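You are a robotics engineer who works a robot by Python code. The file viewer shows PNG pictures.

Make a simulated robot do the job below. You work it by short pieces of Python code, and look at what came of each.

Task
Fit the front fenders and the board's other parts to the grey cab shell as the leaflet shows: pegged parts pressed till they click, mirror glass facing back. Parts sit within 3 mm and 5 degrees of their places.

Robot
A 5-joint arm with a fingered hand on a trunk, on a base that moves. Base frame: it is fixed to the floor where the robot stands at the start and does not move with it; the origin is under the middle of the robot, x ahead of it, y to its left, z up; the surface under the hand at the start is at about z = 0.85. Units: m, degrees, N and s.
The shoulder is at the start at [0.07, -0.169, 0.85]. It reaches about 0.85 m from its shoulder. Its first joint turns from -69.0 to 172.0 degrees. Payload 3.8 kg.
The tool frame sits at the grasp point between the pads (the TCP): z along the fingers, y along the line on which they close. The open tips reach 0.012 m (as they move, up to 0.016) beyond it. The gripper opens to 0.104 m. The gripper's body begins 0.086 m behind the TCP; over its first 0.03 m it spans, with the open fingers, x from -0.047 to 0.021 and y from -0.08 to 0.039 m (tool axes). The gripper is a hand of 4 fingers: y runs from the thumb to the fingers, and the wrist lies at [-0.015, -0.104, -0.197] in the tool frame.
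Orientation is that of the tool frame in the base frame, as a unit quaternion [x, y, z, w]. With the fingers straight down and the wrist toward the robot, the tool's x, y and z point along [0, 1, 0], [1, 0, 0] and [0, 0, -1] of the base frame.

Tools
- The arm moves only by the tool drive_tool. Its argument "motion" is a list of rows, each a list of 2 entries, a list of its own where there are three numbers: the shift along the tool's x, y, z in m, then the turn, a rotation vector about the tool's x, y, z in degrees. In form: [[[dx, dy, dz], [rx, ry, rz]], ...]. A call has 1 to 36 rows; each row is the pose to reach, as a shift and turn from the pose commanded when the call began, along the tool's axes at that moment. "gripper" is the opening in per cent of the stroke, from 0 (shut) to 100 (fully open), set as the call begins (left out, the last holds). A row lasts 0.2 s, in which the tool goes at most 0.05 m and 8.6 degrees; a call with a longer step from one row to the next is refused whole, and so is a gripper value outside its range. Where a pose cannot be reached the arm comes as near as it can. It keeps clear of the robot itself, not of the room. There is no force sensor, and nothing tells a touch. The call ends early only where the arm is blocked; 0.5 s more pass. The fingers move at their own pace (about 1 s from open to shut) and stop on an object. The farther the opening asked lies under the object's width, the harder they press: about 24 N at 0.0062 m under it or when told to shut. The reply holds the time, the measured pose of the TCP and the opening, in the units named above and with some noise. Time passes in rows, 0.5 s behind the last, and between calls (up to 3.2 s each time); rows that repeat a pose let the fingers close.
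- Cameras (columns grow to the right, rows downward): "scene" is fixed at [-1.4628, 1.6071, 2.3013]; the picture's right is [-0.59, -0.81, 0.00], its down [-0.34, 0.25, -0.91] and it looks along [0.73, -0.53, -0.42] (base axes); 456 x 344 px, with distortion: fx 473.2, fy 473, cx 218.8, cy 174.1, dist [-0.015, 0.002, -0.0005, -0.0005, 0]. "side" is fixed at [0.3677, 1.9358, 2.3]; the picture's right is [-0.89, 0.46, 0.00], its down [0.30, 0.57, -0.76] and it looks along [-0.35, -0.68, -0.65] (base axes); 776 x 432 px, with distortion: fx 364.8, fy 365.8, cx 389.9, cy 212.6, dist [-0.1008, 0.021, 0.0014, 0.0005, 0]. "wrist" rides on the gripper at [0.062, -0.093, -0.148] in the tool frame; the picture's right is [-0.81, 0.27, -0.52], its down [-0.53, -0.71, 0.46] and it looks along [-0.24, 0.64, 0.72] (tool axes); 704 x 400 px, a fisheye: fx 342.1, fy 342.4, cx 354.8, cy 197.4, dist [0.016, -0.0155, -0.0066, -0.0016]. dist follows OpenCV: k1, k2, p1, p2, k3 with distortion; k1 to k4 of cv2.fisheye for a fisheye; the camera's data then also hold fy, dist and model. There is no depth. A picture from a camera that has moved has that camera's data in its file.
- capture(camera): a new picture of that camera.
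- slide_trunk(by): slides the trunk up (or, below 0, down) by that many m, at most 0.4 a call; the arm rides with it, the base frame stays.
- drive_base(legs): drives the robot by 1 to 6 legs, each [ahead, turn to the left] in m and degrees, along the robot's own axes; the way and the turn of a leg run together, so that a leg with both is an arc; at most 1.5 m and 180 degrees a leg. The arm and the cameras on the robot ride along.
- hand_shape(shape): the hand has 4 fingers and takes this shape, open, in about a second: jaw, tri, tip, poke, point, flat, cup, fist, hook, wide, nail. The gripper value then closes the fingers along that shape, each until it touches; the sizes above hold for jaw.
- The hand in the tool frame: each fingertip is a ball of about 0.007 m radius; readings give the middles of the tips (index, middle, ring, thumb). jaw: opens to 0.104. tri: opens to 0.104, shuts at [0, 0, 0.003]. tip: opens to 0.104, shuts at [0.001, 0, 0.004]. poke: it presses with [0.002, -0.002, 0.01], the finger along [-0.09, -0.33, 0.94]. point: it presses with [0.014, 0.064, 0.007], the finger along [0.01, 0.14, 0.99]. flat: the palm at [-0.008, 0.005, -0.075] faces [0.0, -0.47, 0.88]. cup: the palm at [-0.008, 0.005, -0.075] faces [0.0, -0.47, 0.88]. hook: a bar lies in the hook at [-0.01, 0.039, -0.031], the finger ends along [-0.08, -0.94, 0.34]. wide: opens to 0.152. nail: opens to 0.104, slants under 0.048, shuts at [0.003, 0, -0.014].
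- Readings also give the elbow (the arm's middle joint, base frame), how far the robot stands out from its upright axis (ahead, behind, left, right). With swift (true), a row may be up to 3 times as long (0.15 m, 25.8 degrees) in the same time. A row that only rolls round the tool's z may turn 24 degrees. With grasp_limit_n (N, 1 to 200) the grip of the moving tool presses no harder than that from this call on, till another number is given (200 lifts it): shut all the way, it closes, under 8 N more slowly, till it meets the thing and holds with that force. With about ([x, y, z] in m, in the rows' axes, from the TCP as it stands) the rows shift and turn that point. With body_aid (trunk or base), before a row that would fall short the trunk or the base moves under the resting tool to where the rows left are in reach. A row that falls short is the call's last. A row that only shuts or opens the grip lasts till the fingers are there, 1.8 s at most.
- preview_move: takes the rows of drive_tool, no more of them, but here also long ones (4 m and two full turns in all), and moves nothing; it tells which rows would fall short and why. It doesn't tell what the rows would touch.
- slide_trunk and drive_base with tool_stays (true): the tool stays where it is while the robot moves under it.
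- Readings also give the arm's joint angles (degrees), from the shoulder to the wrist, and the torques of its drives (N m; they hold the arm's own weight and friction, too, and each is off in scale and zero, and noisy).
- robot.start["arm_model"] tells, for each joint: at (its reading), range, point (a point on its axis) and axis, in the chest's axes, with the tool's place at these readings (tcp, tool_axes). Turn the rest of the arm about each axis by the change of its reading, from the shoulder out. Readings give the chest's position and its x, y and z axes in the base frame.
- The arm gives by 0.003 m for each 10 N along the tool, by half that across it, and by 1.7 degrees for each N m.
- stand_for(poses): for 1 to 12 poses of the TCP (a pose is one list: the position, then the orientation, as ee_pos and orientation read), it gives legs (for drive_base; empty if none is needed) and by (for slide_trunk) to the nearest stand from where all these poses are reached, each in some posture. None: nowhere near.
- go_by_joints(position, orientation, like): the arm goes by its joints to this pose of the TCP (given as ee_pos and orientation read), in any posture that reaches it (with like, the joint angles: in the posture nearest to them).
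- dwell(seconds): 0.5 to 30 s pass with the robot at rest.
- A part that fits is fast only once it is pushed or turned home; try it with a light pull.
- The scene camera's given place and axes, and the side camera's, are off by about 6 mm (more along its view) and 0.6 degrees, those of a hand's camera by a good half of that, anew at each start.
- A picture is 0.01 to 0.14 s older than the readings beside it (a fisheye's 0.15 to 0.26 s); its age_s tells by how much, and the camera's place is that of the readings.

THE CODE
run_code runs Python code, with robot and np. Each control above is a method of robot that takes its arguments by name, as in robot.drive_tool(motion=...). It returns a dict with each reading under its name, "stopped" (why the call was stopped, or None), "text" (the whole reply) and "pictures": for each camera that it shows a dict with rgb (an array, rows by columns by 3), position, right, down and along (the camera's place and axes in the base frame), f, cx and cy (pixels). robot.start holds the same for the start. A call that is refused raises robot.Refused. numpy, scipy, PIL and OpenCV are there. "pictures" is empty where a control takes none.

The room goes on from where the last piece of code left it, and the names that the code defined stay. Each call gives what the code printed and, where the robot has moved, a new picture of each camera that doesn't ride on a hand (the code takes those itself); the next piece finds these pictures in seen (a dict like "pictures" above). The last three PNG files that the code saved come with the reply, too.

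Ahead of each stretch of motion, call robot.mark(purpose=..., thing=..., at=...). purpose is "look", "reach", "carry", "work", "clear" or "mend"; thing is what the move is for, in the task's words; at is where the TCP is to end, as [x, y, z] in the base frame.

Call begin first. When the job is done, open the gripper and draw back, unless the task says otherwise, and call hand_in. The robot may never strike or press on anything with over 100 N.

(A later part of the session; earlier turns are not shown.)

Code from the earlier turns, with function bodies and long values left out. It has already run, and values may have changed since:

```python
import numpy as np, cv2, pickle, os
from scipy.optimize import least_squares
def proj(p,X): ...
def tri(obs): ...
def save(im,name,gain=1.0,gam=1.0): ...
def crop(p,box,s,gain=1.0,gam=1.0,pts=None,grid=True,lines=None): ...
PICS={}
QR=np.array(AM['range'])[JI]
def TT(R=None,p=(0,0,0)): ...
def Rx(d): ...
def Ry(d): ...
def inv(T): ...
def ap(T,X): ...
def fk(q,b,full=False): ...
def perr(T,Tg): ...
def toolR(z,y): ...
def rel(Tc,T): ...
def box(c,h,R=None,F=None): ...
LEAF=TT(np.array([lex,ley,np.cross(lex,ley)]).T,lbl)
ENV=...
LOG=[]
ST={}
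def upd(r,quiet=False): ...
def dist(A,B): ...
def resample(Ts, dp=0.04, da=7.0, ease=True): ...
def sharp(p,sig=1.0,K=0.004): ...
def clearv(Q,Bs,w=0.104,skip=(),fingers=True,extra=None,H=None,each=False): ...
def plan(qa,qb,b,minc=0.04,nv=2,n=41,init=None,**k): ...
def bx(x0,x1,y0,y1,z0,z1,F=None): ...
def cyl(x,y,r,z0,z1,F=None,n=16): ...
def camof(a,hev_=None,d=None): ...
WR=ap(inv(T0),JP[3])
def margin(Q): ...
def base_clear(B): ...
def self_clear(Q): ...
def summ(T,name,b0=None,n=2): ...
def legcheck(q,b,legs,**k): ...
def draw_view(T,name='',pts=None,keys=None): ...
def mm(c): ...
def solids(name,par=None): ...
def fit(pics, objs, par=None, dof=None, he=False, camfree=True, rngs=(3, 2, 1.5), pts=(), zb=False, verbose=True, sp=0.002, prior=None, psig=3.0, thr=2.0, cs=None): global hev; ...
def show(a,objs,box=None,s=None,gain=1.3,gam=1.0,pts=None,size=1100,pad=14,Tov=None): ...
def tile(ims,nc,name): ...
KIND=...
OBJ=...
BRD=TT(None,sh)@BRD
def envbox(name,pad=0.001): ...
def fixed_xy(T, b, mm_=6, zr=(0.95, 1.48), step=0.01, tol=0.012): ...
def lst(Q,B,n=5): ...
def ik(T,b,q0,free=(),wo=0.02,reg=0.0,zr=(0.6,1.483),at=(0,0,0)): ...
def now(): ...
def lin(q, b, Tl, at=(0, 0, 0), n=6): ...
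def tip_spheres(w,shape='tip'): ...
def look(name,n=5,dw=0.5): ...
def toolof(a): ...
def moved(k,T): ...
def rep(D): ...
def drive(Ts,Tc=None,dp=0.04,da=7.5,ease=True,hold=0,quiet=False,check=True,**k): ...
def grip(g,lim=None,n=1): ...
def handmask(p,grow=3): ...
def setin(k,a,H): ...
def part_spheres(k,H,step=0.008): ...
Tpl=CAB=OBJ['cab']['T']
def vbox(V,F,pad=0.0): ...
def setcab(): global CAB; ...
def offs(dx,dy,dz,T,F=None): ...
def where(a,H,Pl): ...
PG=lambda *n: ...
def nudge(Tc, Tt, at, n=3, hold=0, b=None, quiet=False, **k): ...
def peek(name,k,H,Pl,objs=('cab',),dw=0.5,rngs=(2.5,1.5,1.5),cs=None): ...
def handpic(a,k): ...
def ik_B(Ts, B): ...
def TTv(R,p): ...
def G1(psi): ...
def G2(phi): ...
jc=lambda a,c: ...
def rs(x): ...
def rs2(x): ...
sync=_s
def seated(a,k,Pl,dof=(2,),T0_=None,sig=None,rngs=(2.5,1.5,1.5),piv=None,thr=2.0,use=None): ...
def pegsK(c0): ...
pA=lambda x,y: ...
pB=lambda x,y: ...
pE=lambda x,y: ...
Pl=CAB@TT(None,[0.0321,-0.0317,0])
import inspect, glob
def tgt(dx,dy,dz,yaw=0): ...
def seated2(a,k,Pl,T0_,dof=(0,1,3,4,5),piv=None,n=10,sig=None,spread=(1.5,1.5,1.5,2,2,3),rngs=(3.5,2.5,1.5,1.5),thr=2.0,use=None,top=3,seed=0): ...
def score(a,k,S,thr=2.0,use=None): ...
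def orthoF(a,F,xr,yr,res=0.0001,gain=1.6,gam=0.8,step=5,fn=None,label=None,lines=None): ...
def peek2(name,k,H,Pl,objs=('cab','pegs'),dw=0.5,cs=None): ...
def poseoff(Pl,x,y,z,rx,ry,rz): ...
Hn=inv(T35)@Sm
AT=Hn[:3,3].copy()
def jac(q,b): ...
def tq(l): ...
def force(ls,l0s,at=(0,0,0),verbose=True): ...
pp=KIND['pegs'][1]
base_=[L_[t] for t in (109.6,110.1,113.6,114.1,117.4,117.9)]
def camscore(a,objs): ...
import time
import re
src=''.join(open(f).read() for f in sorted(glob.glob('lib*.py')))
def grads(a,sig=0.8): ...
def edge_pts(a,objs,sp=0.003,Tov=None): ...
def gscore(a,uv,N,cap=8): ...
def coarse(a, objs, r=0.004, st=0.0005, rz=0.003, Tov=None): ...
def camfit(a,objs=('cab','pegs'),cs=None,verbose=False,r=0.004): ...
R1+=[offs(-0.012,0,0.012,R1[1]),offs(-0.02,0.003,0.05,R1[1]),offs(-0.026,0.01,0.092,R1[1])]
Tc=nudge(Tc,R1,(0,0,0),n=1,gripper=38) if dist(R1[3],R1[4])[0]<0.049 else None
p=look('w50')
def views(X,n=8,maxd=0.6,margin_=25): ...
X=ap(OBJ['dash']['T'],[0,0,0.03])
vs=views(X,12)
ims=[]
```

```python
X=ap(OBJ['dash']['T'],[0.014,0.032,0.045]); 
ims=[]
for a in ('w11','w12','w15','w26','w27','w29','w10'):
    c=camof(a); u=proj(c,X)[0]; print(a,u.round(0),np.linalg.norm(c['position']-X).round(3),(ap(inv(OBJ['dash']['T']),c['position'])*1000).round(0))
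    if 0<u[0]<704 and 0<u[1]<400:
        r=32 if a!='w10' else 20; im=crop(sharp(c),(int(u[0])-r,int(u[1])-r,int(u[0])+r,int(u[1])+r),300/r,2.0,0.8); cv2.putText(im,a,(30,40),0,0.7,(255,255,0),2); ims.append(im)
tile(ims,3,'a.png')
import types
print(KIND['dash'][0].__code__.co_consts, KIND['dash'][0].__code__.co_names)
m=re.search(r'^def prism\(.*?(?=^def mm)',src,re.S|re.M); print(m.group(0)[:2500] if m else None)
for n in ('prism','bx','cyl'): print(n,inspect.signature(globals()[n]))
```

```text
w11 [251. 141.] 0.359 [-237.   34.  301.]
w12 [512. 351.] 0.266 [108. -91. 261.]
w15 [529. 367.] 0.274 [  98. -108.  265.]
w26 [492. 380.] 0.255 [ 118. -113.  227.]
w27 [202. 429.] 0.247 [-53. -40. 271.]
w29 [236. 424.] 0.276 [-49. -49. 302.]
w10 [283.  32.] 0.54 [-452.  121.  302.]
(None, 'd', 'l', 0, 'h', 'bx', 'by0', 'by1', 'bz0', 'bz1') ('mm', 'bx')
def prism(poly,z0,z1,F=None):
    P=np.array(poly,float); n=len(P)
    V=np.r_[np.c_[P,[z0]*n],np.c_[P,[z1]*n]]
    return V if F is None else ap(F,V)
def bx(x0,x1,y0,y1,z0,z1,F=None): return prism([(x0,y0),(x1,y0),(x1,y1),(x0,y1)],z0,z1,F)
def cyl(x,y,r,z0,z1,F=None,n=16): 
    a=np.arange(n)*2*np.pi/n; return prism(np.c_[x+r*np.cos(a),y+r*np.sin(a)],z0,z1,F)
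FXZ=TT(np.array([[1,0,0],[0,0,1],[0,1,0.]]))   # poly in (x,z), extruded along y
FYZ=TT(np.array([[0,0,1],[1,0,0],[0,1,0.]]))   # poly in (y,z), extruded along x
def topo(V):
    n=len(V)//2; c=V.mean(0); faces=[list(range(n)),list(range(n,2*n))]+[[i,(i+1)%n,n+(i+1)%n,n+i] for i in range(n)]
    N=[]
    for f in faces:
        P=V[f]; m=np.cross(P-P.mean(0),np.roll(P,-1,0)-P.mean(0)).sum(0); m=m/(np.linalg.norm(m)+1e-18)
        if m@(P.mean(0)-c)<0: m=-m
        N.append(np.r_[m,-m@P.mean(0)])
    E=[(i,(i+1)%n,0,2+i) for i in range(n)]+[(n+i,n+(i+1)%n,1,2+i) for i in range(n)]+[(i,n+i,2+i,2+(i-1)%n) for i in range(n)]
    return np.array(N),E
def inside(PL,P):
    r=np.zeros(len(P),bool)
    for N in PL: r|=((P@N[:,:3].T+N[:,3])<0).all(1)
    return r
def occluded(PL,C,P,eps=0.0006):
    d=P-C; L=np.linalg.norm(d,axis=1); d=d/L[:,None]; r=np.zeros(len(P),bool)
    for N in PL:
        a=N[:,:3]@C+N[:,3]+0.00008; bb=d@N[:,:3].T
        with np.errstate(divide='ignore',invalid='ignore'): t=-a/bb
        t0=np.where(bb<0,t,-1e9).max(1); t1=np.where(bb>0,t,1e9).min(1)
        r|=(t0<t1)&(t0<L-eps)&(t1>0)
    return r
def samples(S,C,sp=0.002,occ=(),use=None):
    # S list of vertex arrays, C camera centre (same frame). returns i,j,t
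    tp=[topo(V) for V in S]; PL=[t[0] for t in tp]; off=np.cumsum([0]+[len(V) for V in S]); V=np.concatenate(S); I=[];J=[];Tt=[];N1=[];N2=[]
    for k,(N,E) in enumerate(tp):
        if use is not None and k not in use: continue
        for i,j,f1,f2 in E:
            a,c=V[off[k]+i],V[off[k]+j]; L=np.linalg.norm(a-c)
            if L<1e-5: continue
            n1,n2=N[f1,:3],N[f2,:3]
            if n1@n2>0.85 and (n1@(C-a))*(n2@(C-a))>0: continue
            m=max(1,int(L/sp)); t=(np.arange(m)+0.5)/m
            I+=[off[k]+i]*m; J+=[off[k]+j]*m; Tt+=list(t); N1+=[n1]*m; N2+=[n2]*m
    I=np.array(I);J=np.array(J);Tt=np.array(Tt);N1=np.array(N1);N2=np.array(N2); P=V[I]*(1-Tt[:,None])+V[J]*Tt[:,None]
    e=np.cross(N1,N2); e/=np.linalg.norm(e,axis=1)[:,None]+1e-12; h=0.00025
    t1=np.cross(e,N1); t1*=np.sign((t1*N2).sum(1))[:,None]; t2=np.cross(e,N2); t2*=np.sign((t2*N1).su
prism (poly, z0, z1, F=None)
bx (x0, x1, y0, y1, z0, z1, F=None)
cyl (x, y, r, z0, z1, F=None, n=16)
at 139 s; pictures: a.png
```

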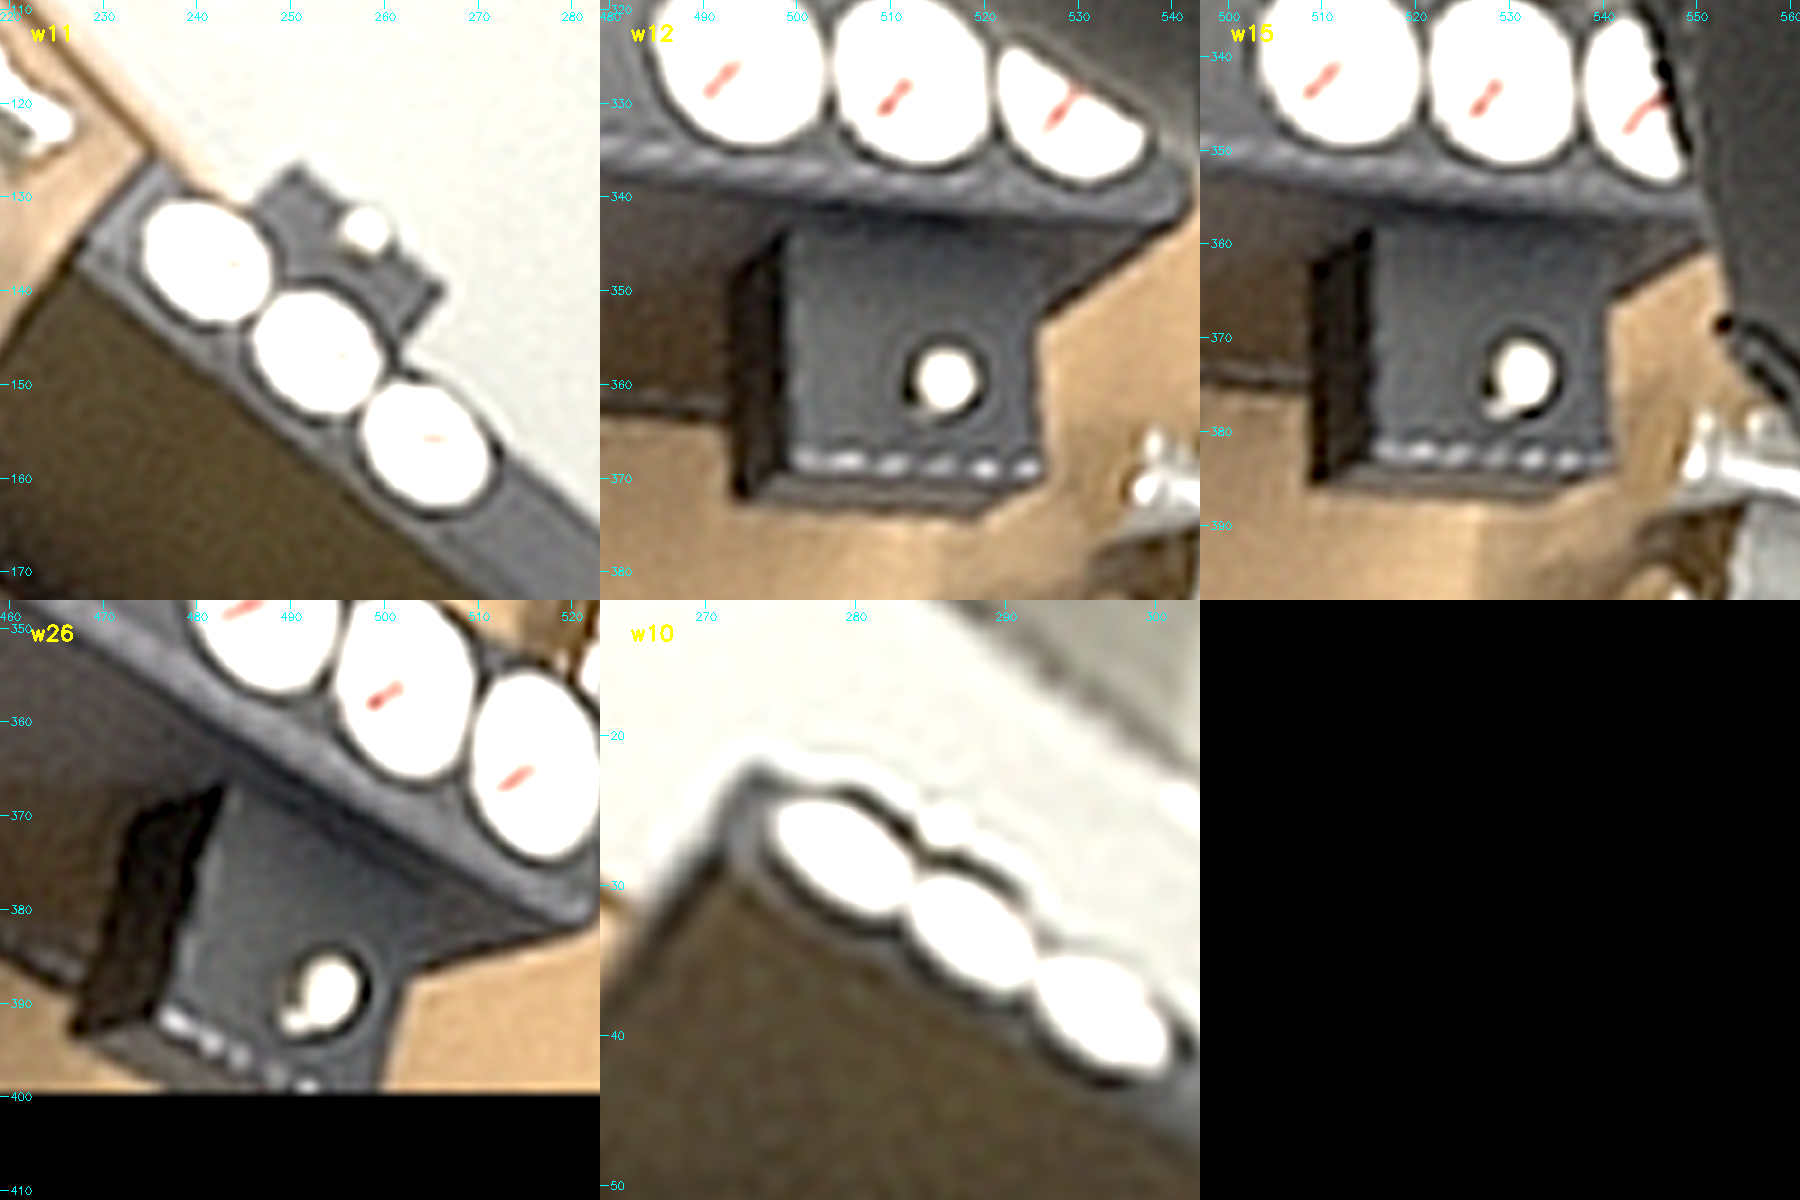

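```python
def triF(F,obs):
    X,r=tri([(camof(a),uv) for a,uv in obs]); P=ap(inv(F),X)*1000; print(P.round(1),r); return P
F=OBJ['dash']['T']
triF(F,[('w11',(258,133.5)),('w12',(515.8,359.4)),('w15',(531.8,374)),('w26',(494,388.8))])
triF(F,[('w11',(252.7,146.7)),('w12',(512.3,327.5)),('w26',(502,356.5))])
triF(F,[('w11',(264.5,156.4)),('w12',(494,325.5))])
triF(F,[('w11',(241,137)),('w26',(516.5,364.5))])
triF(F,[('w11',(266.5,139.8)),('w12',(499.5,368)),('w26',(476.5,391))])
triF(F,[('w11',(250.5,126.5)),('w12',(526.5,369.5)),('w15',(541.5,383.8))])
triF(F,[('w12',(493,372.5)),('w15',(509,386)),('w26',(466.5,393))])
```

```text
[22.3 31.4 50.7] [ 0.1  0.6 -0.6 -0.4  1.2  1.1 -0.  -0.4]
[-0.4 27.8 54.9] [-0.1 -0.1 -0.2  0.2  0.2 -0.2]
[-0.4 12.7 55.2] [-0.1 -0.2 -0.1 -0. ]
[-0.8 42.8 55.2] [-0. -0. -0. -0.]
[28.4 20.6 46.6] [-0.  -0.1 -0.  -0.1 -0.1  0.1]
[27.9 42.7 46.4] [-0.   0.2 -0.7 -0.6  0.8  0.7]
[27.8 20.8 35.2] [-0.4 -0.6  1.1  0.8 -0.5 -0.3]
at 139 s; pictures: none, as the robot has not moved
```

```python
def k_dash(c):
    c=mm(c)
    return [bx(-c['d'],c['d'],-c['l'],c['l'],0,c['h']),bx(c['d'],c['bx'],c['by0'],c['by1'],c['bz0'],c['bz1']),
            cyl(c['px'],(c['by0']+c['by1'])/2,0.00205,c['bz1'],c['bz1']+0.0043,n=10)]+[cyl(c['gx'],c['gy']+i*c['gs'],c['gr'],c['h'],c['gz']) for i in (-1,0,1)]
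old=dict(KIND['dash'][1])
KIND['dash']=(k_dash,dict(d=8.7,l=55.2,h=53.5,bx=28.2,by0=20.6,by1=42.8,bz0=35.2,bz1=46.5,px=22.3,gx=-0.5,gy=27.8,gs=15.05,gr=6.8,gz=55.0))
pics=['w11','w12','w13','w15','w26']
fit(pics,['dash'],par={'dash':True},dof={'dash':[0,1,5]},camfree=False,rngs=(2.5,1.5,1.5,1.2),sp=0.001,psig=1.0)
print(rep(inv(BRD)@OBJ['dash']['T']))
ims=[]
for a in ('w11','w12','w15','w26'):
    im=show(a,['dash'],size=760,gain=1.8,gam=0.75); cv2.putText(im,a,(30,40),0,0.7,(255,255,0),2); ims.append(im)
tile(ims,2,'a.png')
```

```text
dash w11:712/0.28 w12:676/0.27 w13:227/0.17 w15:518/0.86 w26:654/0.24
dash {'d': 9.0, 'l': 55.4, 'h': 52.9, 'bx': 29.2, 'by0': 20.8, 'by1': 43.6, 'bz0': 35.8, 'bz1': 46.2, 'px': 23.0, 'gx': -0.2, 'gy': 27.9, 'gs': 15.1, 'gr': 7.0, 'gz': 55.3}
  sd dash [0.04 0.07 0.94]
(array([195.73, 387.31,  -0.22]), array([ 0.  ,  0.  , 99.29]))
at 139 s; pictures: a.png
```

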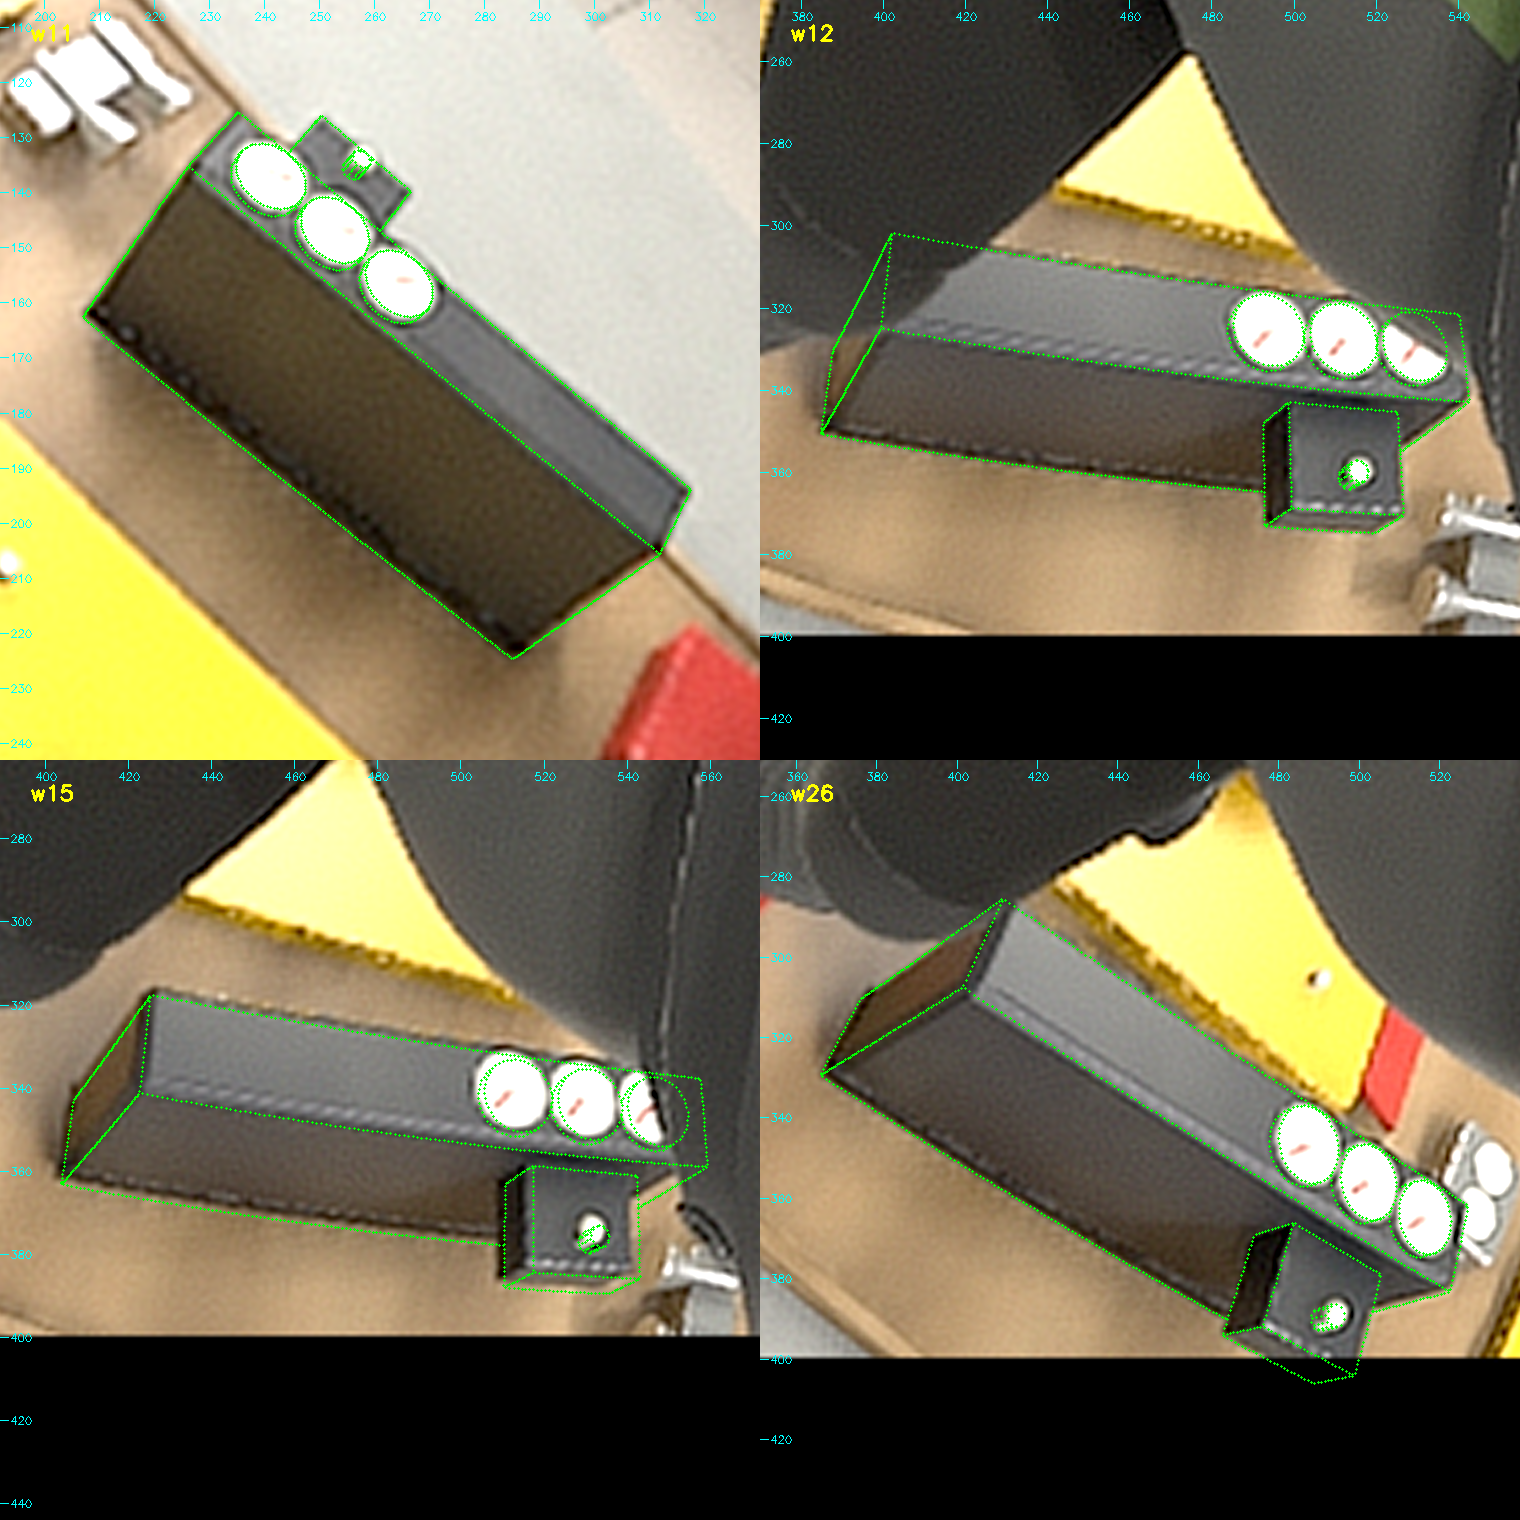

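```python
pics=['w11','w12','w13','w26']
fit(pics,['dash','roof'],par={'dash':True},dof={'dash':[0,1,5]},camfree=['w12','w13','w26'],rngs=(2,1.5,1.2),sp=0.001,psig=1.0,cs=[.001]*3+[.002]*3)
X=ap(LEAF,[0.19,0.2,0]); vs=views(X,8,margin_=10); print([(round(d,3),a) for d,a,u in vs])
ims=[]
for d,a,u in vs[:2]:
    ims.append(orthoF(a,LEAF,(0,390),(150,310),0.00025,gain=1.1,gam=1.1,step=1000))
tile(ims,1,'a.png')
```

```text
dash w11:711/0.22 w12:674/0.22 w13:225/0.16 w26:653/0.19
  roof w11:1245/0.18 w12:98/0.27 w13:6/0.29 w26:194/0.22
  cam w12 [ 0.7  1.6  0.4 -0.9  1.1 -0.2]
  cam w13 [-0.2  0.8  0.8  0.4 -1.  -0.7]
  cam w26 [ 1.2  0.5 -0.8 -0.4 -1.1  0.5]
dash {'d': 9.5, 'l': 55.4, 'h': 52.5, 'bx': 29.5, 'by0': 20.9, 'by1': 43.6, 'bz0': 35.2, 'bz1': 45.7, 'px': 23.3, 'gx': 0.1, 'gy': 28.0, 'gs': 15.1, 'gr': 7.0, 'gz': 54.7}
  sd dash [0.07 0.09 1.35]
[(np.float64(0.296), 'w3'), (np.float64(0.345), 'w49'), (np.float64(0.346), 'w45'), (np.float64(0.346), 'w48'), (np.float64(0.346), 'w40'), (np.float64(0.346), 'w47'), (np.float64(0.347), 'w39'), (np.float64(0.347), 'w34')]
at 139 s; pictures: a.png
```

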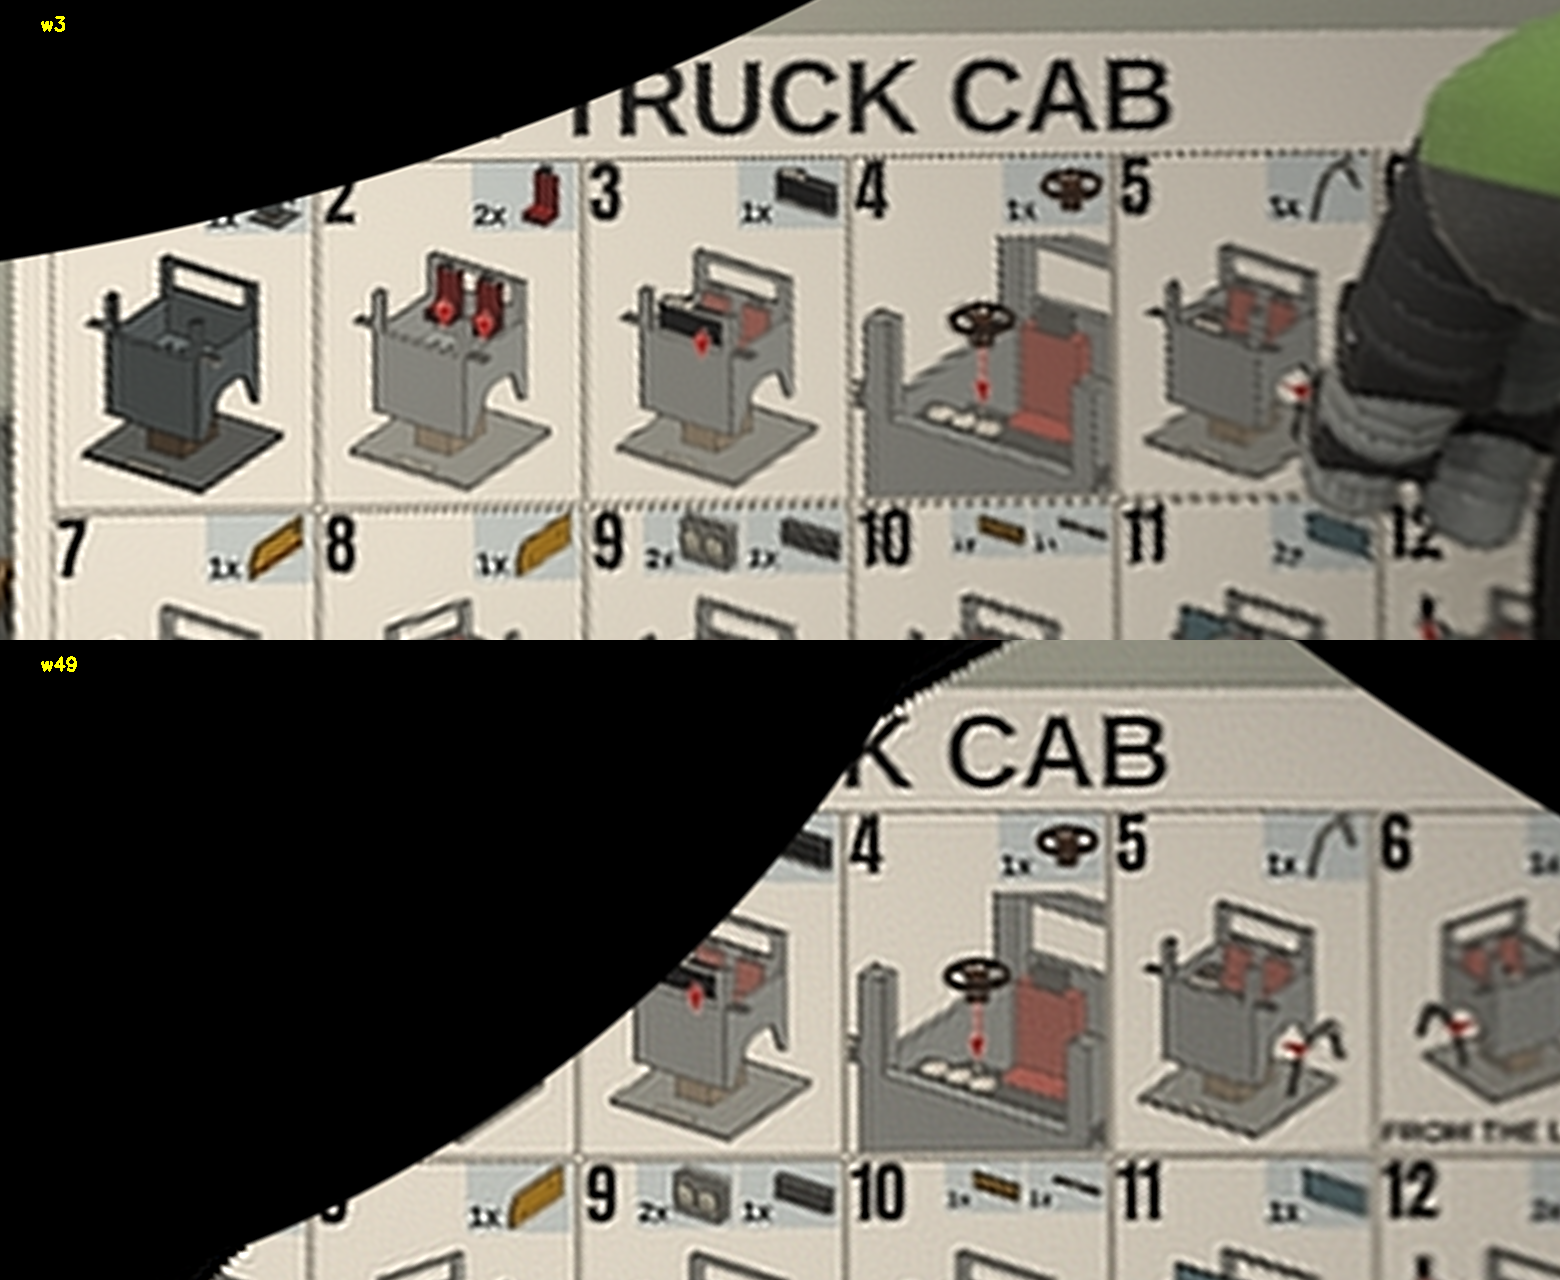

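```python
KIND['dash'][1].update(d=9.3,h=52.7)
PlD=CAB@TT(None,[pp['dx']/1000,0,0])
Gd=TT(toolR([0,0,-1],[1,0,0]),[0,0.001,0.0527-0.005+0.003])
Tpick=OBJ['dash']['T']@Gd; Tplace=PlD@TT(Ry(10),[0,0,0.003])@Gd
print(Tpick[:3,3],Tplace[:3,3])
b0=ST['b'].copy()
for nm,T in (('pick',Tpick),('place',Tplace)):
    Q,B=fixed_xy(T,b0); print(nm); lst(Q,B,6); summ(T,nm)
print(list(ENV))
```

```text
[0.7736 0.3658 0.9071] [ 0.6993 -0.2868  1.0284]
pick
   q [-53.  68.  39.  52.  67.] b [  0.179  -0.002 112.525   1.38 ] m [13.]
   q [-55.  90.  61.  40.  74.] b [ 0.178 -0.001 94.936  1.32 ] m [11.]
   q [-50. 111.  72.  39.  84.] b [ 0.178  0.002 80.111  1.22 ] m [16.]
   q [-43. 124.  73.  45.  93.] b [ 0.178 -0.001 72.822  1.12 ] m [23.]
   q [-36. 133.  68.  57. 101.] b [ 0.178 -0.004 69.843  1.01 ] m [14.]
   q [ 135.  126.   35. -108. -108.] b [  0.176  -0.001 137.399   1.23 ] m [7.]
pick 1764 front 1691 | c2.4 q[-54.  74.  48.  46.  68.] b[  0.18   0.01 106.95   1.37] | c2.6 q[-54.  95.  65.  38.  77.] b[ 0.18 -0.   90.8   1.3 ]
place
   none
place 2221 front 2221 | c3.1 q[ 55. -13.  37. -66. -16.] b[  0.04  -0.08 -17.37   1.42] | c3.1 q[ 56. -14.  29. -60. -17.] b[  0.04  -0.08 -18.55   1.45]
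['bench', 'wall', 'rwall', 'shelf', 'leaf', 'dbox', 'board', 'parts', 'dashb', 'wind', 'mir', 'seatB', 'c_floor', 'c_front', 'c_rear', 'c_post', 'c_plate', 'c_sideL', 'c_rpL', 'c_fpL', 'c_brkL', 'c_sideR', 'c_rpR', 'c_fpR', 'c_brkR', 'seatA']
at 139 s; pictures: none, as the robot has not moved
```

```python
L13='''
def arcend(b0,s,th):
    s=np.asarray(s,float); th=np.asarray(th,float); t=np.radians(th); ch=s*np.sinc(t/2/np.pi); a=np.radians(b0[2])+t/2
    return np.stack([b0[0]+ch*np.cos(a),b0[1]+ch*np.sin(a),b0[2]+th+0*s],-1)
def arcs(T,b0,sr=(-0.5,0.5),ds=0.02,thr=(-150,150),zr=(0.95,1.47),dz=0.02,mm_=10,bc=0.025,H=None,minc=0.02,keepz=True,also=()):
    # stands one arc away from b0 from which T is reached exactly; rows: q(5), b(4), s, th
    S=np.unique(np.r_[np.arange(sr[0],sr[1]+1e-9,ds).round(4),0.0]); S=S[(S>=sr[0])&(S<=sr[1])]; Z=np.arange(zr[1],zr[0],-dz)
    if keepz and zr[0]<=b0[3]<=zr[1]+0.015: Z=np.r_[Z,b0[3]]
    TH=np.arange(thr[0],thr[1]+0.1,3.0); s,z,th=np.meshgrid(S,Z,TH,indexing='ij'); B=np.c_[arcend(b0,s.ravel(),th.ravel()),z.ravel()]
    W=ap(T,WR); near=np.linalg.norm(B[:,:2]-W[:2],axis=1)<0.82; g=np.full(len(B),999.); g[near]=ik_B(T,B[near])[1]; g=g.reshape(s.shape)
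    k=(g[...,:-1]*g[...,1:]<=0)&(np.abs(g[...,:-1])<20)&(np.abs(g[...,1:])<20); f=g[...,:-1][k]/(g[...,:-1][k]-g[...,1:][k]+1e-12)
    s_,z_,t_=s[...,:-1][k],z[...,:-1][k],th[...,:-1][k]+3*f
    if len(s_)==0: return np.zeros((0,11))
    B=np.c_[arcend(b0,s_,t_),z_]; Q,g=ik_B(T,B); ok=(np.abs(g)<0.5)&(margin(Q)>mm_)
    for u in (0.25,0.5,0.75,1): ok&=base_clear(np.c_[arcend(b0,s_*u,t_*u),z_])>bc
    R=np.c_[Q,B,s_,t_][ok]
    if len(R): R=R[self_clear(R[:,:5])>0.01]
    if len(R): R=R[clearv(R[:,:5],R[:,5:9],H=np.array([[*WR,0.04]]) if H is None else H)>minc]
    for T2 in also:
        if len(R): Q2,g2=ik_B(T2,R[:,5:9]); R=R[(np.abs(g2)<12)&(margin(Q2)>4)]
    return R
def acost(R,b0,q0=None):
    c=np.abs(R[:,9])/0.25+np.abs(R[:,10])/45+np.abs(R[:,8]-b0[3])/0.15+0.5*(np.abs(R[:,9])>1e-6)+0.5*(np.abs(R[:,8]-b0[3])>1e-4)+np.maximum(22-margin(R[:,:5]),0)/12
    if q0 is not None: c=c+np.abs(R[:,:5]-q0).max(1)/90
    return c
def best(R,b0,q0=None,n=4,name=''):
    if len(R)==0: print(name,'none'); return None
    c=acost(R,b0,q0); o=np.argsort(c)
    for i in o[:n]: print(name,'c%.2f'%c[i],'q',R[i,:5].round(0),'b',R[i,5:9].round(3),'leg',R[i,9:].round(3),'m %.0f'%margin(R[i,:5])[0])
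    return R[o[0]]
def ikw(T,b,q0,at=(0,0,0),F=None,w=(1,1,1),free=(),reg=0.0,wo=0.02):
    b=np.array(b,float); free=list(free); sc=np.array([100,100,1,100.])[free]; A=TT(None,at); TA=T@A; Rf=(CAB if F is None else F)[:3,:3]; w=np.array(w,float)
    def f(x):
        bb=b.copy(); bb[free]=x[5:]/sc; e=perr(fk(x[:5],bb)@A,TA); return np.r_[e[:3]*5,(Rf.T@e[3:])*w*wo,(x[5:]-b[free]*sc)*reg]*1000
    lo=np.r_[QR[:,0],(np.array([-9,-9,-400,0.6])[free])*sc]; hi=np.r_[QR[:,1],(np.array([9,9,400,1.483])[free])*sc]
    s=least_squares(f,np.clip(np.r_[q0,b[free]*sc],lo+1e-3,hi-1e-3),bounds=(lo,hi),max_nfev=100); bb=b.copy(); bb[free]=s.x[5:]/sc
    e=perr(fk(s.x[:5],bb)@A,TA); return s.x[:5],bb,np.linalg.norm(e[:3])*1000,np.degrees(Rf.T@e[3:])
'''
open('lib13.py','w').write(L13); exec(L13)
t0=time.time(); print(QR)
Rp=arcs(Tpick,b0,sr=(-0.3,0.3)); best(Rp,b0,ST['q'],name='pick'); print(time.time()-t0)
# joint search: pick stand then place stand
res=[]
c1=acost(Rp,b0,ST['q'])
for s_ in np.unique(Rp[:,9])[::2]:
    k=np.where(Rp[:,9]==s_)[0]; i=k[np.argmin(c1[k])]; R2=arcs(Tplace,Rp[i,5:9],sr=(-0.4,0.3),dz=0.03)
    if len(R2)==0: continue
    c2=acost(R2,Rp[i,5:9],Rp[i,:5]); j=np.argmin(c2); print('%.2f'%(c1[i]+c2[j]),Rp[i].round(2),R2[j].round(2))
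```

```text
[[ -66.  170.]
 [ -23.  147.]
 [   2.  144.]
 [-115.  115.]
 [-172.  172.]]
pick c5.53 q [-47. 119.  73.  42.  89.] b [ 0.178 -0.001 76.002  1.17 ] leg [ 0.    59.539] m 19
pick c5.53 q [-48. 116.  73.  41.  87.] b [ 0.178 -0.001 77.599  1.19 ] leg [ 0.    61.136] m 18
pick c5.54 q [-45. 121.  73.  43.  91.] b [ 0.178 -0.001 74.618  1.15 ] leg [ 0.    58.155] m 21
pick c5.54 q [-49. 113.  72.  40.  85.] b [ 0.178 -0.001 79.415  1.21 ] leg [ 0.    62.952] m 17
0.18689727783203125
13.64 [-52.82  95.76  26.31  70.    87.41   0.12  -0.1  103.54   1.17  -0.12  87.07] [ 124.72  133.88   51.97 -104.03  -64.72    0.11    0.1    85.32    1.26    0.2   -18.22]
12.22 [-53.46  91.49  40.83  56.7   81.43   0.14  -0.06 101.45   1.25  -0.08  84.99] [ 122.99  127.99   45.83 -104.51  -70.81    0.15    0.19   72.19    1.25    0.26  -29.26]
12.00 [-53.47  95.68  55.    46.8   79.79   0.16  -0.03  94.23   1.27  -0.04  77.76] [ 129.35  136.35   48.7  -100.28  -74.54    0.17    0.17   78.73    1.32    0.2   -15.5 ]
10.38 [-46.77 118.54  73.14  41.79  89.     0.18  -0.    76.     1.17   0.    59.54] [ 80.94   7.51  34.3  -88.34   2.63  -0.08  -0.28  17.67   1.17  -0.4  -58.34]
at 139 s; pictures: none, as the robot has not moved
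```

```python
def Gdash(phi,dep=0.006,y=0.001): return TT(Rx(phi)@toolR([0,0,-1],[1,0,0]),[0,y,0.0527-dep])@TT(None,[0,0,-0.003])
for phi in (-30,-20,-10,0,10):
    G=Gdash(phi); Tp=OBJ['dash']['T']@G; Tq=PlD@TT(Ry(10),[0,0,0.003])@G
    Rp=arcs(Tp,b0,sr=(-0.3,0.3)); print('phi',phi)
    if len(Rp)==0: continue
    c1=acost(Rp,b0,ST['q']); res=[]
    for s_ in np.unique(Rp[:,9]):
        k=np.where(Rp[:,9]==s_)[0]; i=k[np.argmin(c1[k])]; R2=arcs(Tq,Rp[i,5:9],sr=(-0.4,0.3),dz=0.03)
        if len(R2)==0: continue
        c2=acost(R2,Rp[i,5:9],Rp[i,:5]); j=np.argmin(c2); res.append((c1[i]+c2[j],Rp[i].round(2),R2[j].round(2)))
    res.sort(key=lambda t:t[0])
    for r_ in res[:2]: print('  %.2f'%r_[0],r_[1],r_[2])
```

```text
phi -30
  6.14 [-37.76  60.86  66.71   8.13  29.17   0.18  -0.    98.87   1.44   0.    82.41] [  2.81  28.08 111.26 -87.34  -3.3    0.18  -0.    11.76   1.44   0.   -87.11]
  6.61 [-38.35  60.76  71.38   5.4   27.53   0.19   0.01  96.47   1.44   0.02  80.01] [  3.26  26.69 111.37 -86.54  -6.29   0.19   0.01   8.91   1.44   0.   -87.56]
phi -20
  7.06 [-44.48  63.31  57.05  21.44  43.55   0.18  -0.   105.24   1.44   0.    88.77] [  15.15   11.7   103.09  -87.9   -17.46    0.18   -0.     -1.3     1.44    0.   -106.54]
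  7.55 [-45.28  64.22  62.97  17.81  42.3    0.19   0.01 102.21   1.44   0.02  85.75] [  15.76   10.07  102.54  -87.39  -20.58    0.19    0.01   -4.37    1.44    0.   -106.58]
phi -10
  9.19 [-48.12  60.97  40.    40.86  54.64   0.18  -0.   114.05   1.43   0.    97.58] [  24.88   -2.66   92.58  -89.1   -26.09    0.18   -0.    -14.59    1.43    0.   -128.64]
  9.54 [-48.84  61.36  45.8   36.99  52.98   0.19   0.01 111.32   1.44   0.02  94.86] [  25.27   -0.52   90.16  -86.96  -21.99    0.15   -0.02  -10.09    1.44   -0.06 -121.42]
phi 0
  10.38 [-46.83 118.41  73.13  41.73  88.92   0.18  -0.    76.08   1.17   0.    59.61] [ 80.81   7.42  34.37 -88.29   2.63  -0.08  -0.28  17.58   1.17  -0.4  -58.5 ]
  11.27 [-50.25 110.27  66.3   43.24  85.39   0.17  -0.02  82.57   1.21  -0.02  66.11] [ 71.75   3.51  46.38 -91.18   2.43  -0.06  -0.27  13.4    1.21  -0.36 -69.17]
phi 10
  11.16 [-47.88 115.49  61.7   58.39  94.92   0.18  -0.    79.85   1.15   0.    63.39] [-52.69 136.59 103.79   0.4  140.1    0.18  -0.     4.1    1.35   0.   -75.75]
  11.52 [-45.23 120.16  68.02  55.97  96.69   0.19   0.01  75.48   1.13   0.02  59.01] [-52.34 136.01 104.39   0.78 138.11   0.19   0.01   2.4    1.35   0.   -73.08]
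at 139 s; pictures: none, as the robot has not moved
```

```python
G=Gdash(-20); Tp=OBJ['dash']['T']@G; Tpre=TT(None,[0,0,0.045])@Tp
q,b,T=sync(); print(q,b)
qg,bg,d,a=ik(Tp,np.r_[b[:2],105,b[3]],[-44,63,57,21,43],free=[2]); print(qg,bg,d,a)
qp,_,d,a=ik(Tpre,bg,qg); print(qp,d,a)
Ht=tip_spheres(0.104,'tri'); turn=bg[2]-b[2]
print(legcheck(q,b,[[0,turn]],H=Ht))
Q,Ts=plan(q,qp,bg,0.04,H=Ht); print(clearv(Q,bg,H=Ht,each=True)); print(np.array([T[:3,3] for T in Ts[::5]]).round(3))
H40=tip_spheres(0.04,'tri'); Q2,err=lin(qp,bg,[Tp]); print(err,clearv(Q2,bg,H=H40,each=True))
Tq=PlD@TT(Ry(10),[0,0,0.002])@G; qq,bq,d,a=ik(Tq,np.r_[b[:2],-1,b[3]],[15,11,103,-88,-17],free=[2]); print(qq,bq,d,a,clearv([qq],bq,H=tip_spheres(0.016,'tri'),each=True))
tile([draw_view(Tpre,keys=['dash','dashb','board'] if 'dash' in ENV else ['dashb','board']),draw_view(Tq,pts=ap(Tq@inv(G),np.concatenate(solids('dash')[:2])))],1,'a.png')
```

```text
[   8.0509   41.6072  117.5344 -110.2504  108.311 ] [ 0.1783 -0.0012 16.4744  1.4386]
[-44.4794  63.3149  57.0448  21.4462  43.5472] [  0.1783  -0.0012 105.2272   1.4386] 2.288783399261119e-13 1.5323467348946262e-14
[-53.2442  73.2615  55.7176  33.5563  55.7815] 0.4247837761086311 10.375675339133618
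({'c_rear': 0.0366, 'c_rpL': 0.038, 'c_rpR': 0.0484, 'c_fpR': 0.057}, 0.038, array([  0.1783,  -0.0012, 105.2272,   1.4386]))
{'dashb': 0.0346}
[[0.488 0.564 1.135]
 [0.53  0.568 1.095]
 [0.572 0.563 1.058]
 [0.616 0.552 1.027]
 [0.662 0.536 1.005]
 [0.701 0.513 0.988]
 [0.732 0.477 0.972]
 [0.755 0.427 0.957]
 [0.773 0.366 0.951]]
[(np.float64(0.0), np.float64(0.0))] {'bench': 0.0434, 'board': 0.0284, 'parts': 0.0257, 'dashb': -0.0023}
[ 15.076   11.7203 102.9876 -87.7174 -17.4306] [ 0.1783 -0.0012 -1.2703  1.4386] 1.047382306668854e-12 1.5949760047403904e-13 {'seatB': 0.0018, 'c_floor': 0.0357, 'c_front': 0.0014, 'c_rear': 0.0523, 'c_sideL': 0.0401, 'c_rpL': 0.0568, 'c_fpL': 0.0136, 'c_brkL': 0.0499, 'c_sideR': 0.0508, 'c_fpR': 0.0452, 'seatA': 0.0065}
at 139 s; pictures: a.png
```

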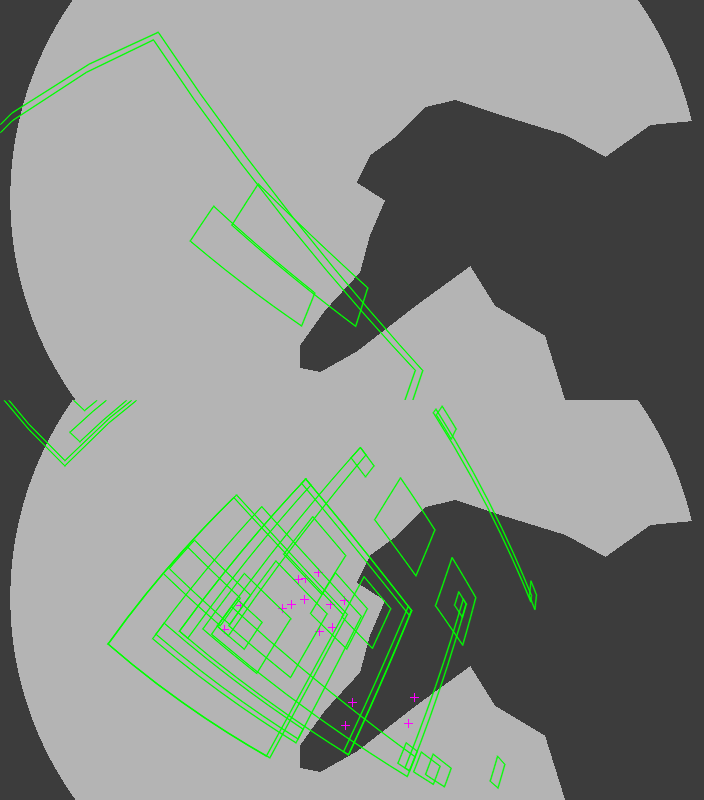

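```python
for k in ('seatA','seatB'):
    ENV[k]=box([0,0,0.0085],[0.02,0.019,0.009],F=OBJ[k]['T']); ENV[k+'b']=box([0.015,0,0.039],[0.005,0.0175,0.039],F=OBJ[k]['T'])
D_=OBJ['dash']['T']
for z in (1.4386,1.40,1.36,1.32,1.28):
    qg,bg,d,a=ik(Tp,np.r_[b[:2],105-(1.4386-z)*150,z],[-44,63+(1.4386-z)*200,57,21,43],free=[2]); out=[]
    for dy in (-0.03,0,0.016,0.03):
        qp,_,d,a=ikw(offs(0,dy,0.045,Tp,D_),bg,qg,F=D_); out.append(a.round(1))
    print(z,qg.round(0),bg[2].round(1),*out)
```

```text
1.4386 [-44.  63.  57.  21.  44.] 105.2 [3.2 1.  1.6] [9.2 2.2 4.6] [12.3  2.4  6.2] [14.9  2.5  7.7]
1.4 [-47.  72.  68.  15.  48.] 98.7 [5.  0.8 2.6] [11.7  0.5  6.3] [14.9  0.1  8.2] [17.6 -0.3  9.8]
1.36 [-48.  82.  77.  11.  53.] 92.5 [ 6.5 -0.5  3.7] [13.3 -1.7  7.8] [16.5 -2.4  9.7] [19.2 -2.9 11.3]
1.32 [-49.  91.  83.   9.  58.] 86.9 [ 6.6 -2.   4.2] [13.4 -3.6  8.4] [16.7 -4.4 10.4] [19.4 -5.  12. ]
1.28 [-48. 101.  87.   8.  64.] 81.8 [ 5.4 -2.9  3.8] [12.3 -4.9  8.2] [15.6 -5.7 10.2] [18.4 -6.3 11.9]
at 139 s; pictures: none, as the robot has not moved
```

```python
robot.mark(purpose='reach',thing='dashboard',at=Tp[:3,3].tolist())
r=upd(robot.hand_shape(shape='tri'),True); print(r['fingertips'],r['gripper_width'])
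upd(robot.drive_base(legs=[[0,88.5]]))
q,b,T=sync(); print(q,b)
WD=(0.05,1,1)
qg,_,d,a=ikw(Tp,b,[-44,63,57,21,43],F=D_,w=WD); print('grasp',qg,d,a)
qp,_,d,a=ikw(offs(0,0,0.04,Tp,D_),b,qg,F=D_,w=WD); print('pre',qp,d,a)
Q,Ts=plan(q,qp,b,0.045,H=Ht); print(clearv(Q,b,H=Ht,each=True))
```

```text
[[0.0079, 0.0583, 0.0038], [-0.009, 0.0543, 0.0053], [-0.0254, -0.0069, -0.056], [-0.0002, -0.0571, 0.0007]] 0.0994
t 143.8 stop None tcp [0.4917, 0.5621, 1.1339] q [   7.6   41.7  117.6 -109.8  108.4] b [  0.1776   0.0006 104.8868   1.4392] w 0.1022 tq [7.49 9.83 6.31 0.54 0.09]
[   7.5409   41.6029  117.5675 -109.6079  108.1918] [  0.1776   0.0006 104.6545   1.4392]
grasp [-44.0918  63.1846  57.7518  20.5463  42.497 ] 2.9909837846416244e-06 [-0.706  -0.001  -0.0008]
pre [-51.2232  71.5865  55.8244  31.8967  58.1521] 4.693753269177731e-05 [10.0995  0.008   0.0125]
{'dashb': 0.0358}
at 144 s; pictures: scene, side
```

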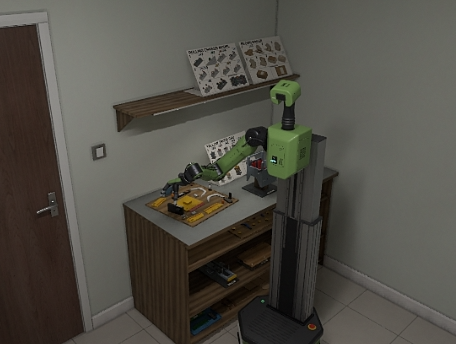

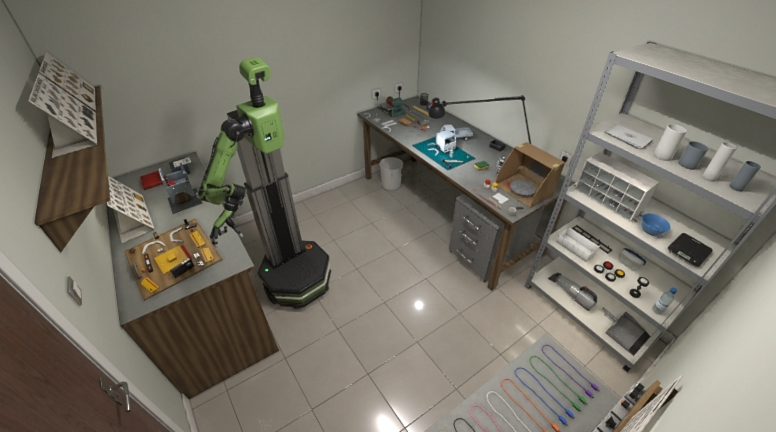

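```python
r=drive(Ts,gripper=38)
p=look('w51'); print(p['tips'])
BO=['dash','roof','doorR','hl1','doorL','panel','bumper','hl2','grille']
camfit('w51',['dash','roof','doorR','hl1','doorL'],verbose=True)
save(show('w51',['dash','roof','doorR','hl1','doorL'],(100,0,600,400),2.6),'a.png')
```

```text
Traceback (most recent call last):
  File "code126", line 1, in <module>
    r=drive(Ts,gripper=38)
  File "code43", line 12, in drive
    if 'would fall short' in pv: raise RuntimeError(pv['text'])
                                 ^^^^^^^^^^^^^^^^^^^^^^^^^^^^^^
RuntimeError: would fall short: row 16, 17, 18 (row 16: the arm can't take that pose from this posture; short by 0.03 m and 4.0 degrees; another posture of the arm reaches the last pose; with body_aid the robot looks for a place from which the rows are in reach)
fingertips at the last pose, as now bent (base frame): [[0.74, 0.417, 0.942], [0.757, 0.424, 0.944], [0.789, 0.366, 1.006], [0.797, 0.311, 0.945]]
at 144 s; pictures: scene, side
```

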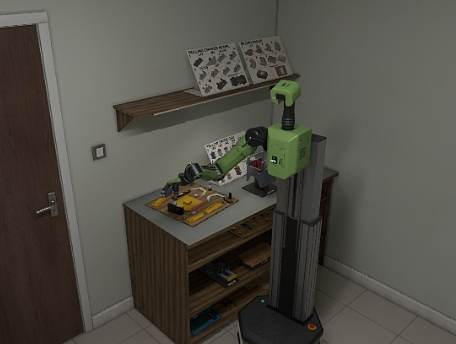

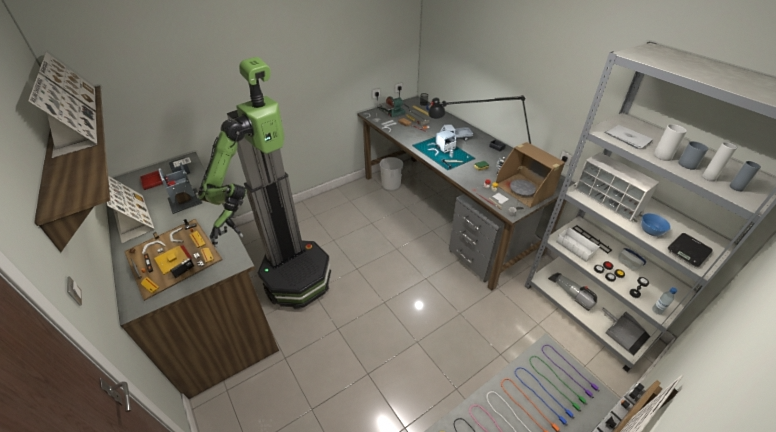

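```python
def sing(Q,b):
    out=[]
    for q in np.atleast_2d(Q):
        J=jac(q,b); J[3:]*=0.1; out.append(np.linalg.svd(J,compute_uv=False)[-1])
    return np.array(out)
print(np.c_[Q[::2].round(1),sing(Q[::2],b).round(4)])
P=resample(Ts,0.04,7.5,True); print(len(P))
for T in P[10:]: 
    i=np.argmin([dist(T,t)[0]+dist(T,t)[1]/500 for t in Ts]); print(Q[i].round(0),ik(T,b,Q[i])[2:])
```

```text
[[   7.5      41.6     117.6    -109.6     108.2       0.056 ]
 [   3.7      44.2     115.6    -102.8     105.7       0.0528]
 [  -0.2      46.7     113.6     -96.      103.1       0.0498]
 [  -4.1      49.4     111.5     -89.1     100.6       0.0468]
 [  -8.       52.1     109.3     -82.2      98.        0.0439]
 [ -12.       55.      106.9     -75.1      95.5       0.0413]
 [ -16.       58.      104.2     -67.9      92.9       0.039 ]
 [ -20.1      61.2     101.3     -60.4      90.4       0.0371]
 [ -24.2      64.5      98.1     -52.9      87.8       0.0357]
 [ -28.2      67.8      94.6     -45.2      85.2       0.0352]
 [ -32.1      70.9      91.      -37.4      82.6       0.0357]
 [ -35.8      73.7      87.3     -29.7      80.1       0.0373]
 [ -39.1      76.       83.6     -22.2      77.5       0.0403]
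 [ -42.       77.7      79.8     -14.7      75.        0.0447]
 [ -44.4      78.5      76.2      -7.6      72.5       0.0485]
 [ -46.3      78.5      72.7      -0.6      70.1       0.0457]
 [ -47.7      77.9      69.2       6.1      67.7       0.0444]
 [ -48.9      76.8      65.8      12.7      65.3       0.0442]
 [ -49.8      75.3      62.4      19.2      62.9       0.0447]
 [ -50.6      73.5      59.1      25.6      60.5       0.0456]
 [ -51.2      71.6      55.8      31.9      58.2       0.0465]]
18
[-36.  74.  87. -30.  80.] (np.float64(3.091360833302496e-05), np.float64(0.0016310636310867958))
[-39.  76.  84. -22.  78.] (np.float64(0.0002601328446422276), np.float64(0.009518707366180925))
[-42.  78.  80. -15.  75.] (np.float64(0.00031193900371750586), np.float64(0.008148955359591972))
[-45.  79.  74.  -4.  71.] (np.float64(0.0013586958612538734), np.float64(0.027350023521962787))
[-48.  78.  69.   6.  68.] (np.float64(0.0005471492101650548), np.float64(0.01030455093854345))
[-49.  76.  64.  16.  64.] (np.float64(0.001440894407079747), np.float64(0.030067968619151373))
[-51.  73.  57.  29.  59.] (np.float64(0.0010521108389374965), np.float64(0.024936224973276532))
[-51.  72.  56.  32.  58.] (np.float64(0.0), np.float64(1.0734466788796332e-15))
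at 144 s; pictures: none, as the robot has not moved
```

```python
def prev(Ts,dp=0.04,da=7.5):
    P=resample(Ts,dp,da,True); rows=[rel(Ts[0],T) for T in P]
    t=robot.preview_move(motion=rows[:36])['text'].split('\n')[0]; print(len(P),t[:260]); return t
prev(Ts,0.02,4.2)
Qs=np.linspace(q,qp,41); prev([fk(x,b) for x in Qs]); prev([fk(x,b) for x in Qs],0.02,4.2)
for n in (28,30,32,34,36): print(Q[n].round(0)); prev(Ts[:n+1])
```

```text
32 would fall short: row 27 (row 27: the arm can't take that pose from this posture; short by 0.02 m and 3.0 degrees; another posture of the arm reaches the last pose; with body_aid the robot looks for a place from which the rows are in reach)
17 every row is in reach
29 every row is in reach
[-44.  78.  76.  -8.  73.]
15 every row is in reach
[-46.  79.  73.  -1.  70.]
15 every row is in reach
[-48.  78.  69.   6.  68.]
16 every row is in reach
[-49.  77.  66.  13.  65.]
16 every row is in reach
[-50.  75.  62.  19.  63.]
17 would fall short: row 16 (row 16: the arm can't take that pose from this posture; short by 0.03 m and 5.0 degrees; another posture of the arm reaches the last pose; with body_aid the robot looks for a place from which the rows are in reach)
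at 144 s; pictures: scene, side
```

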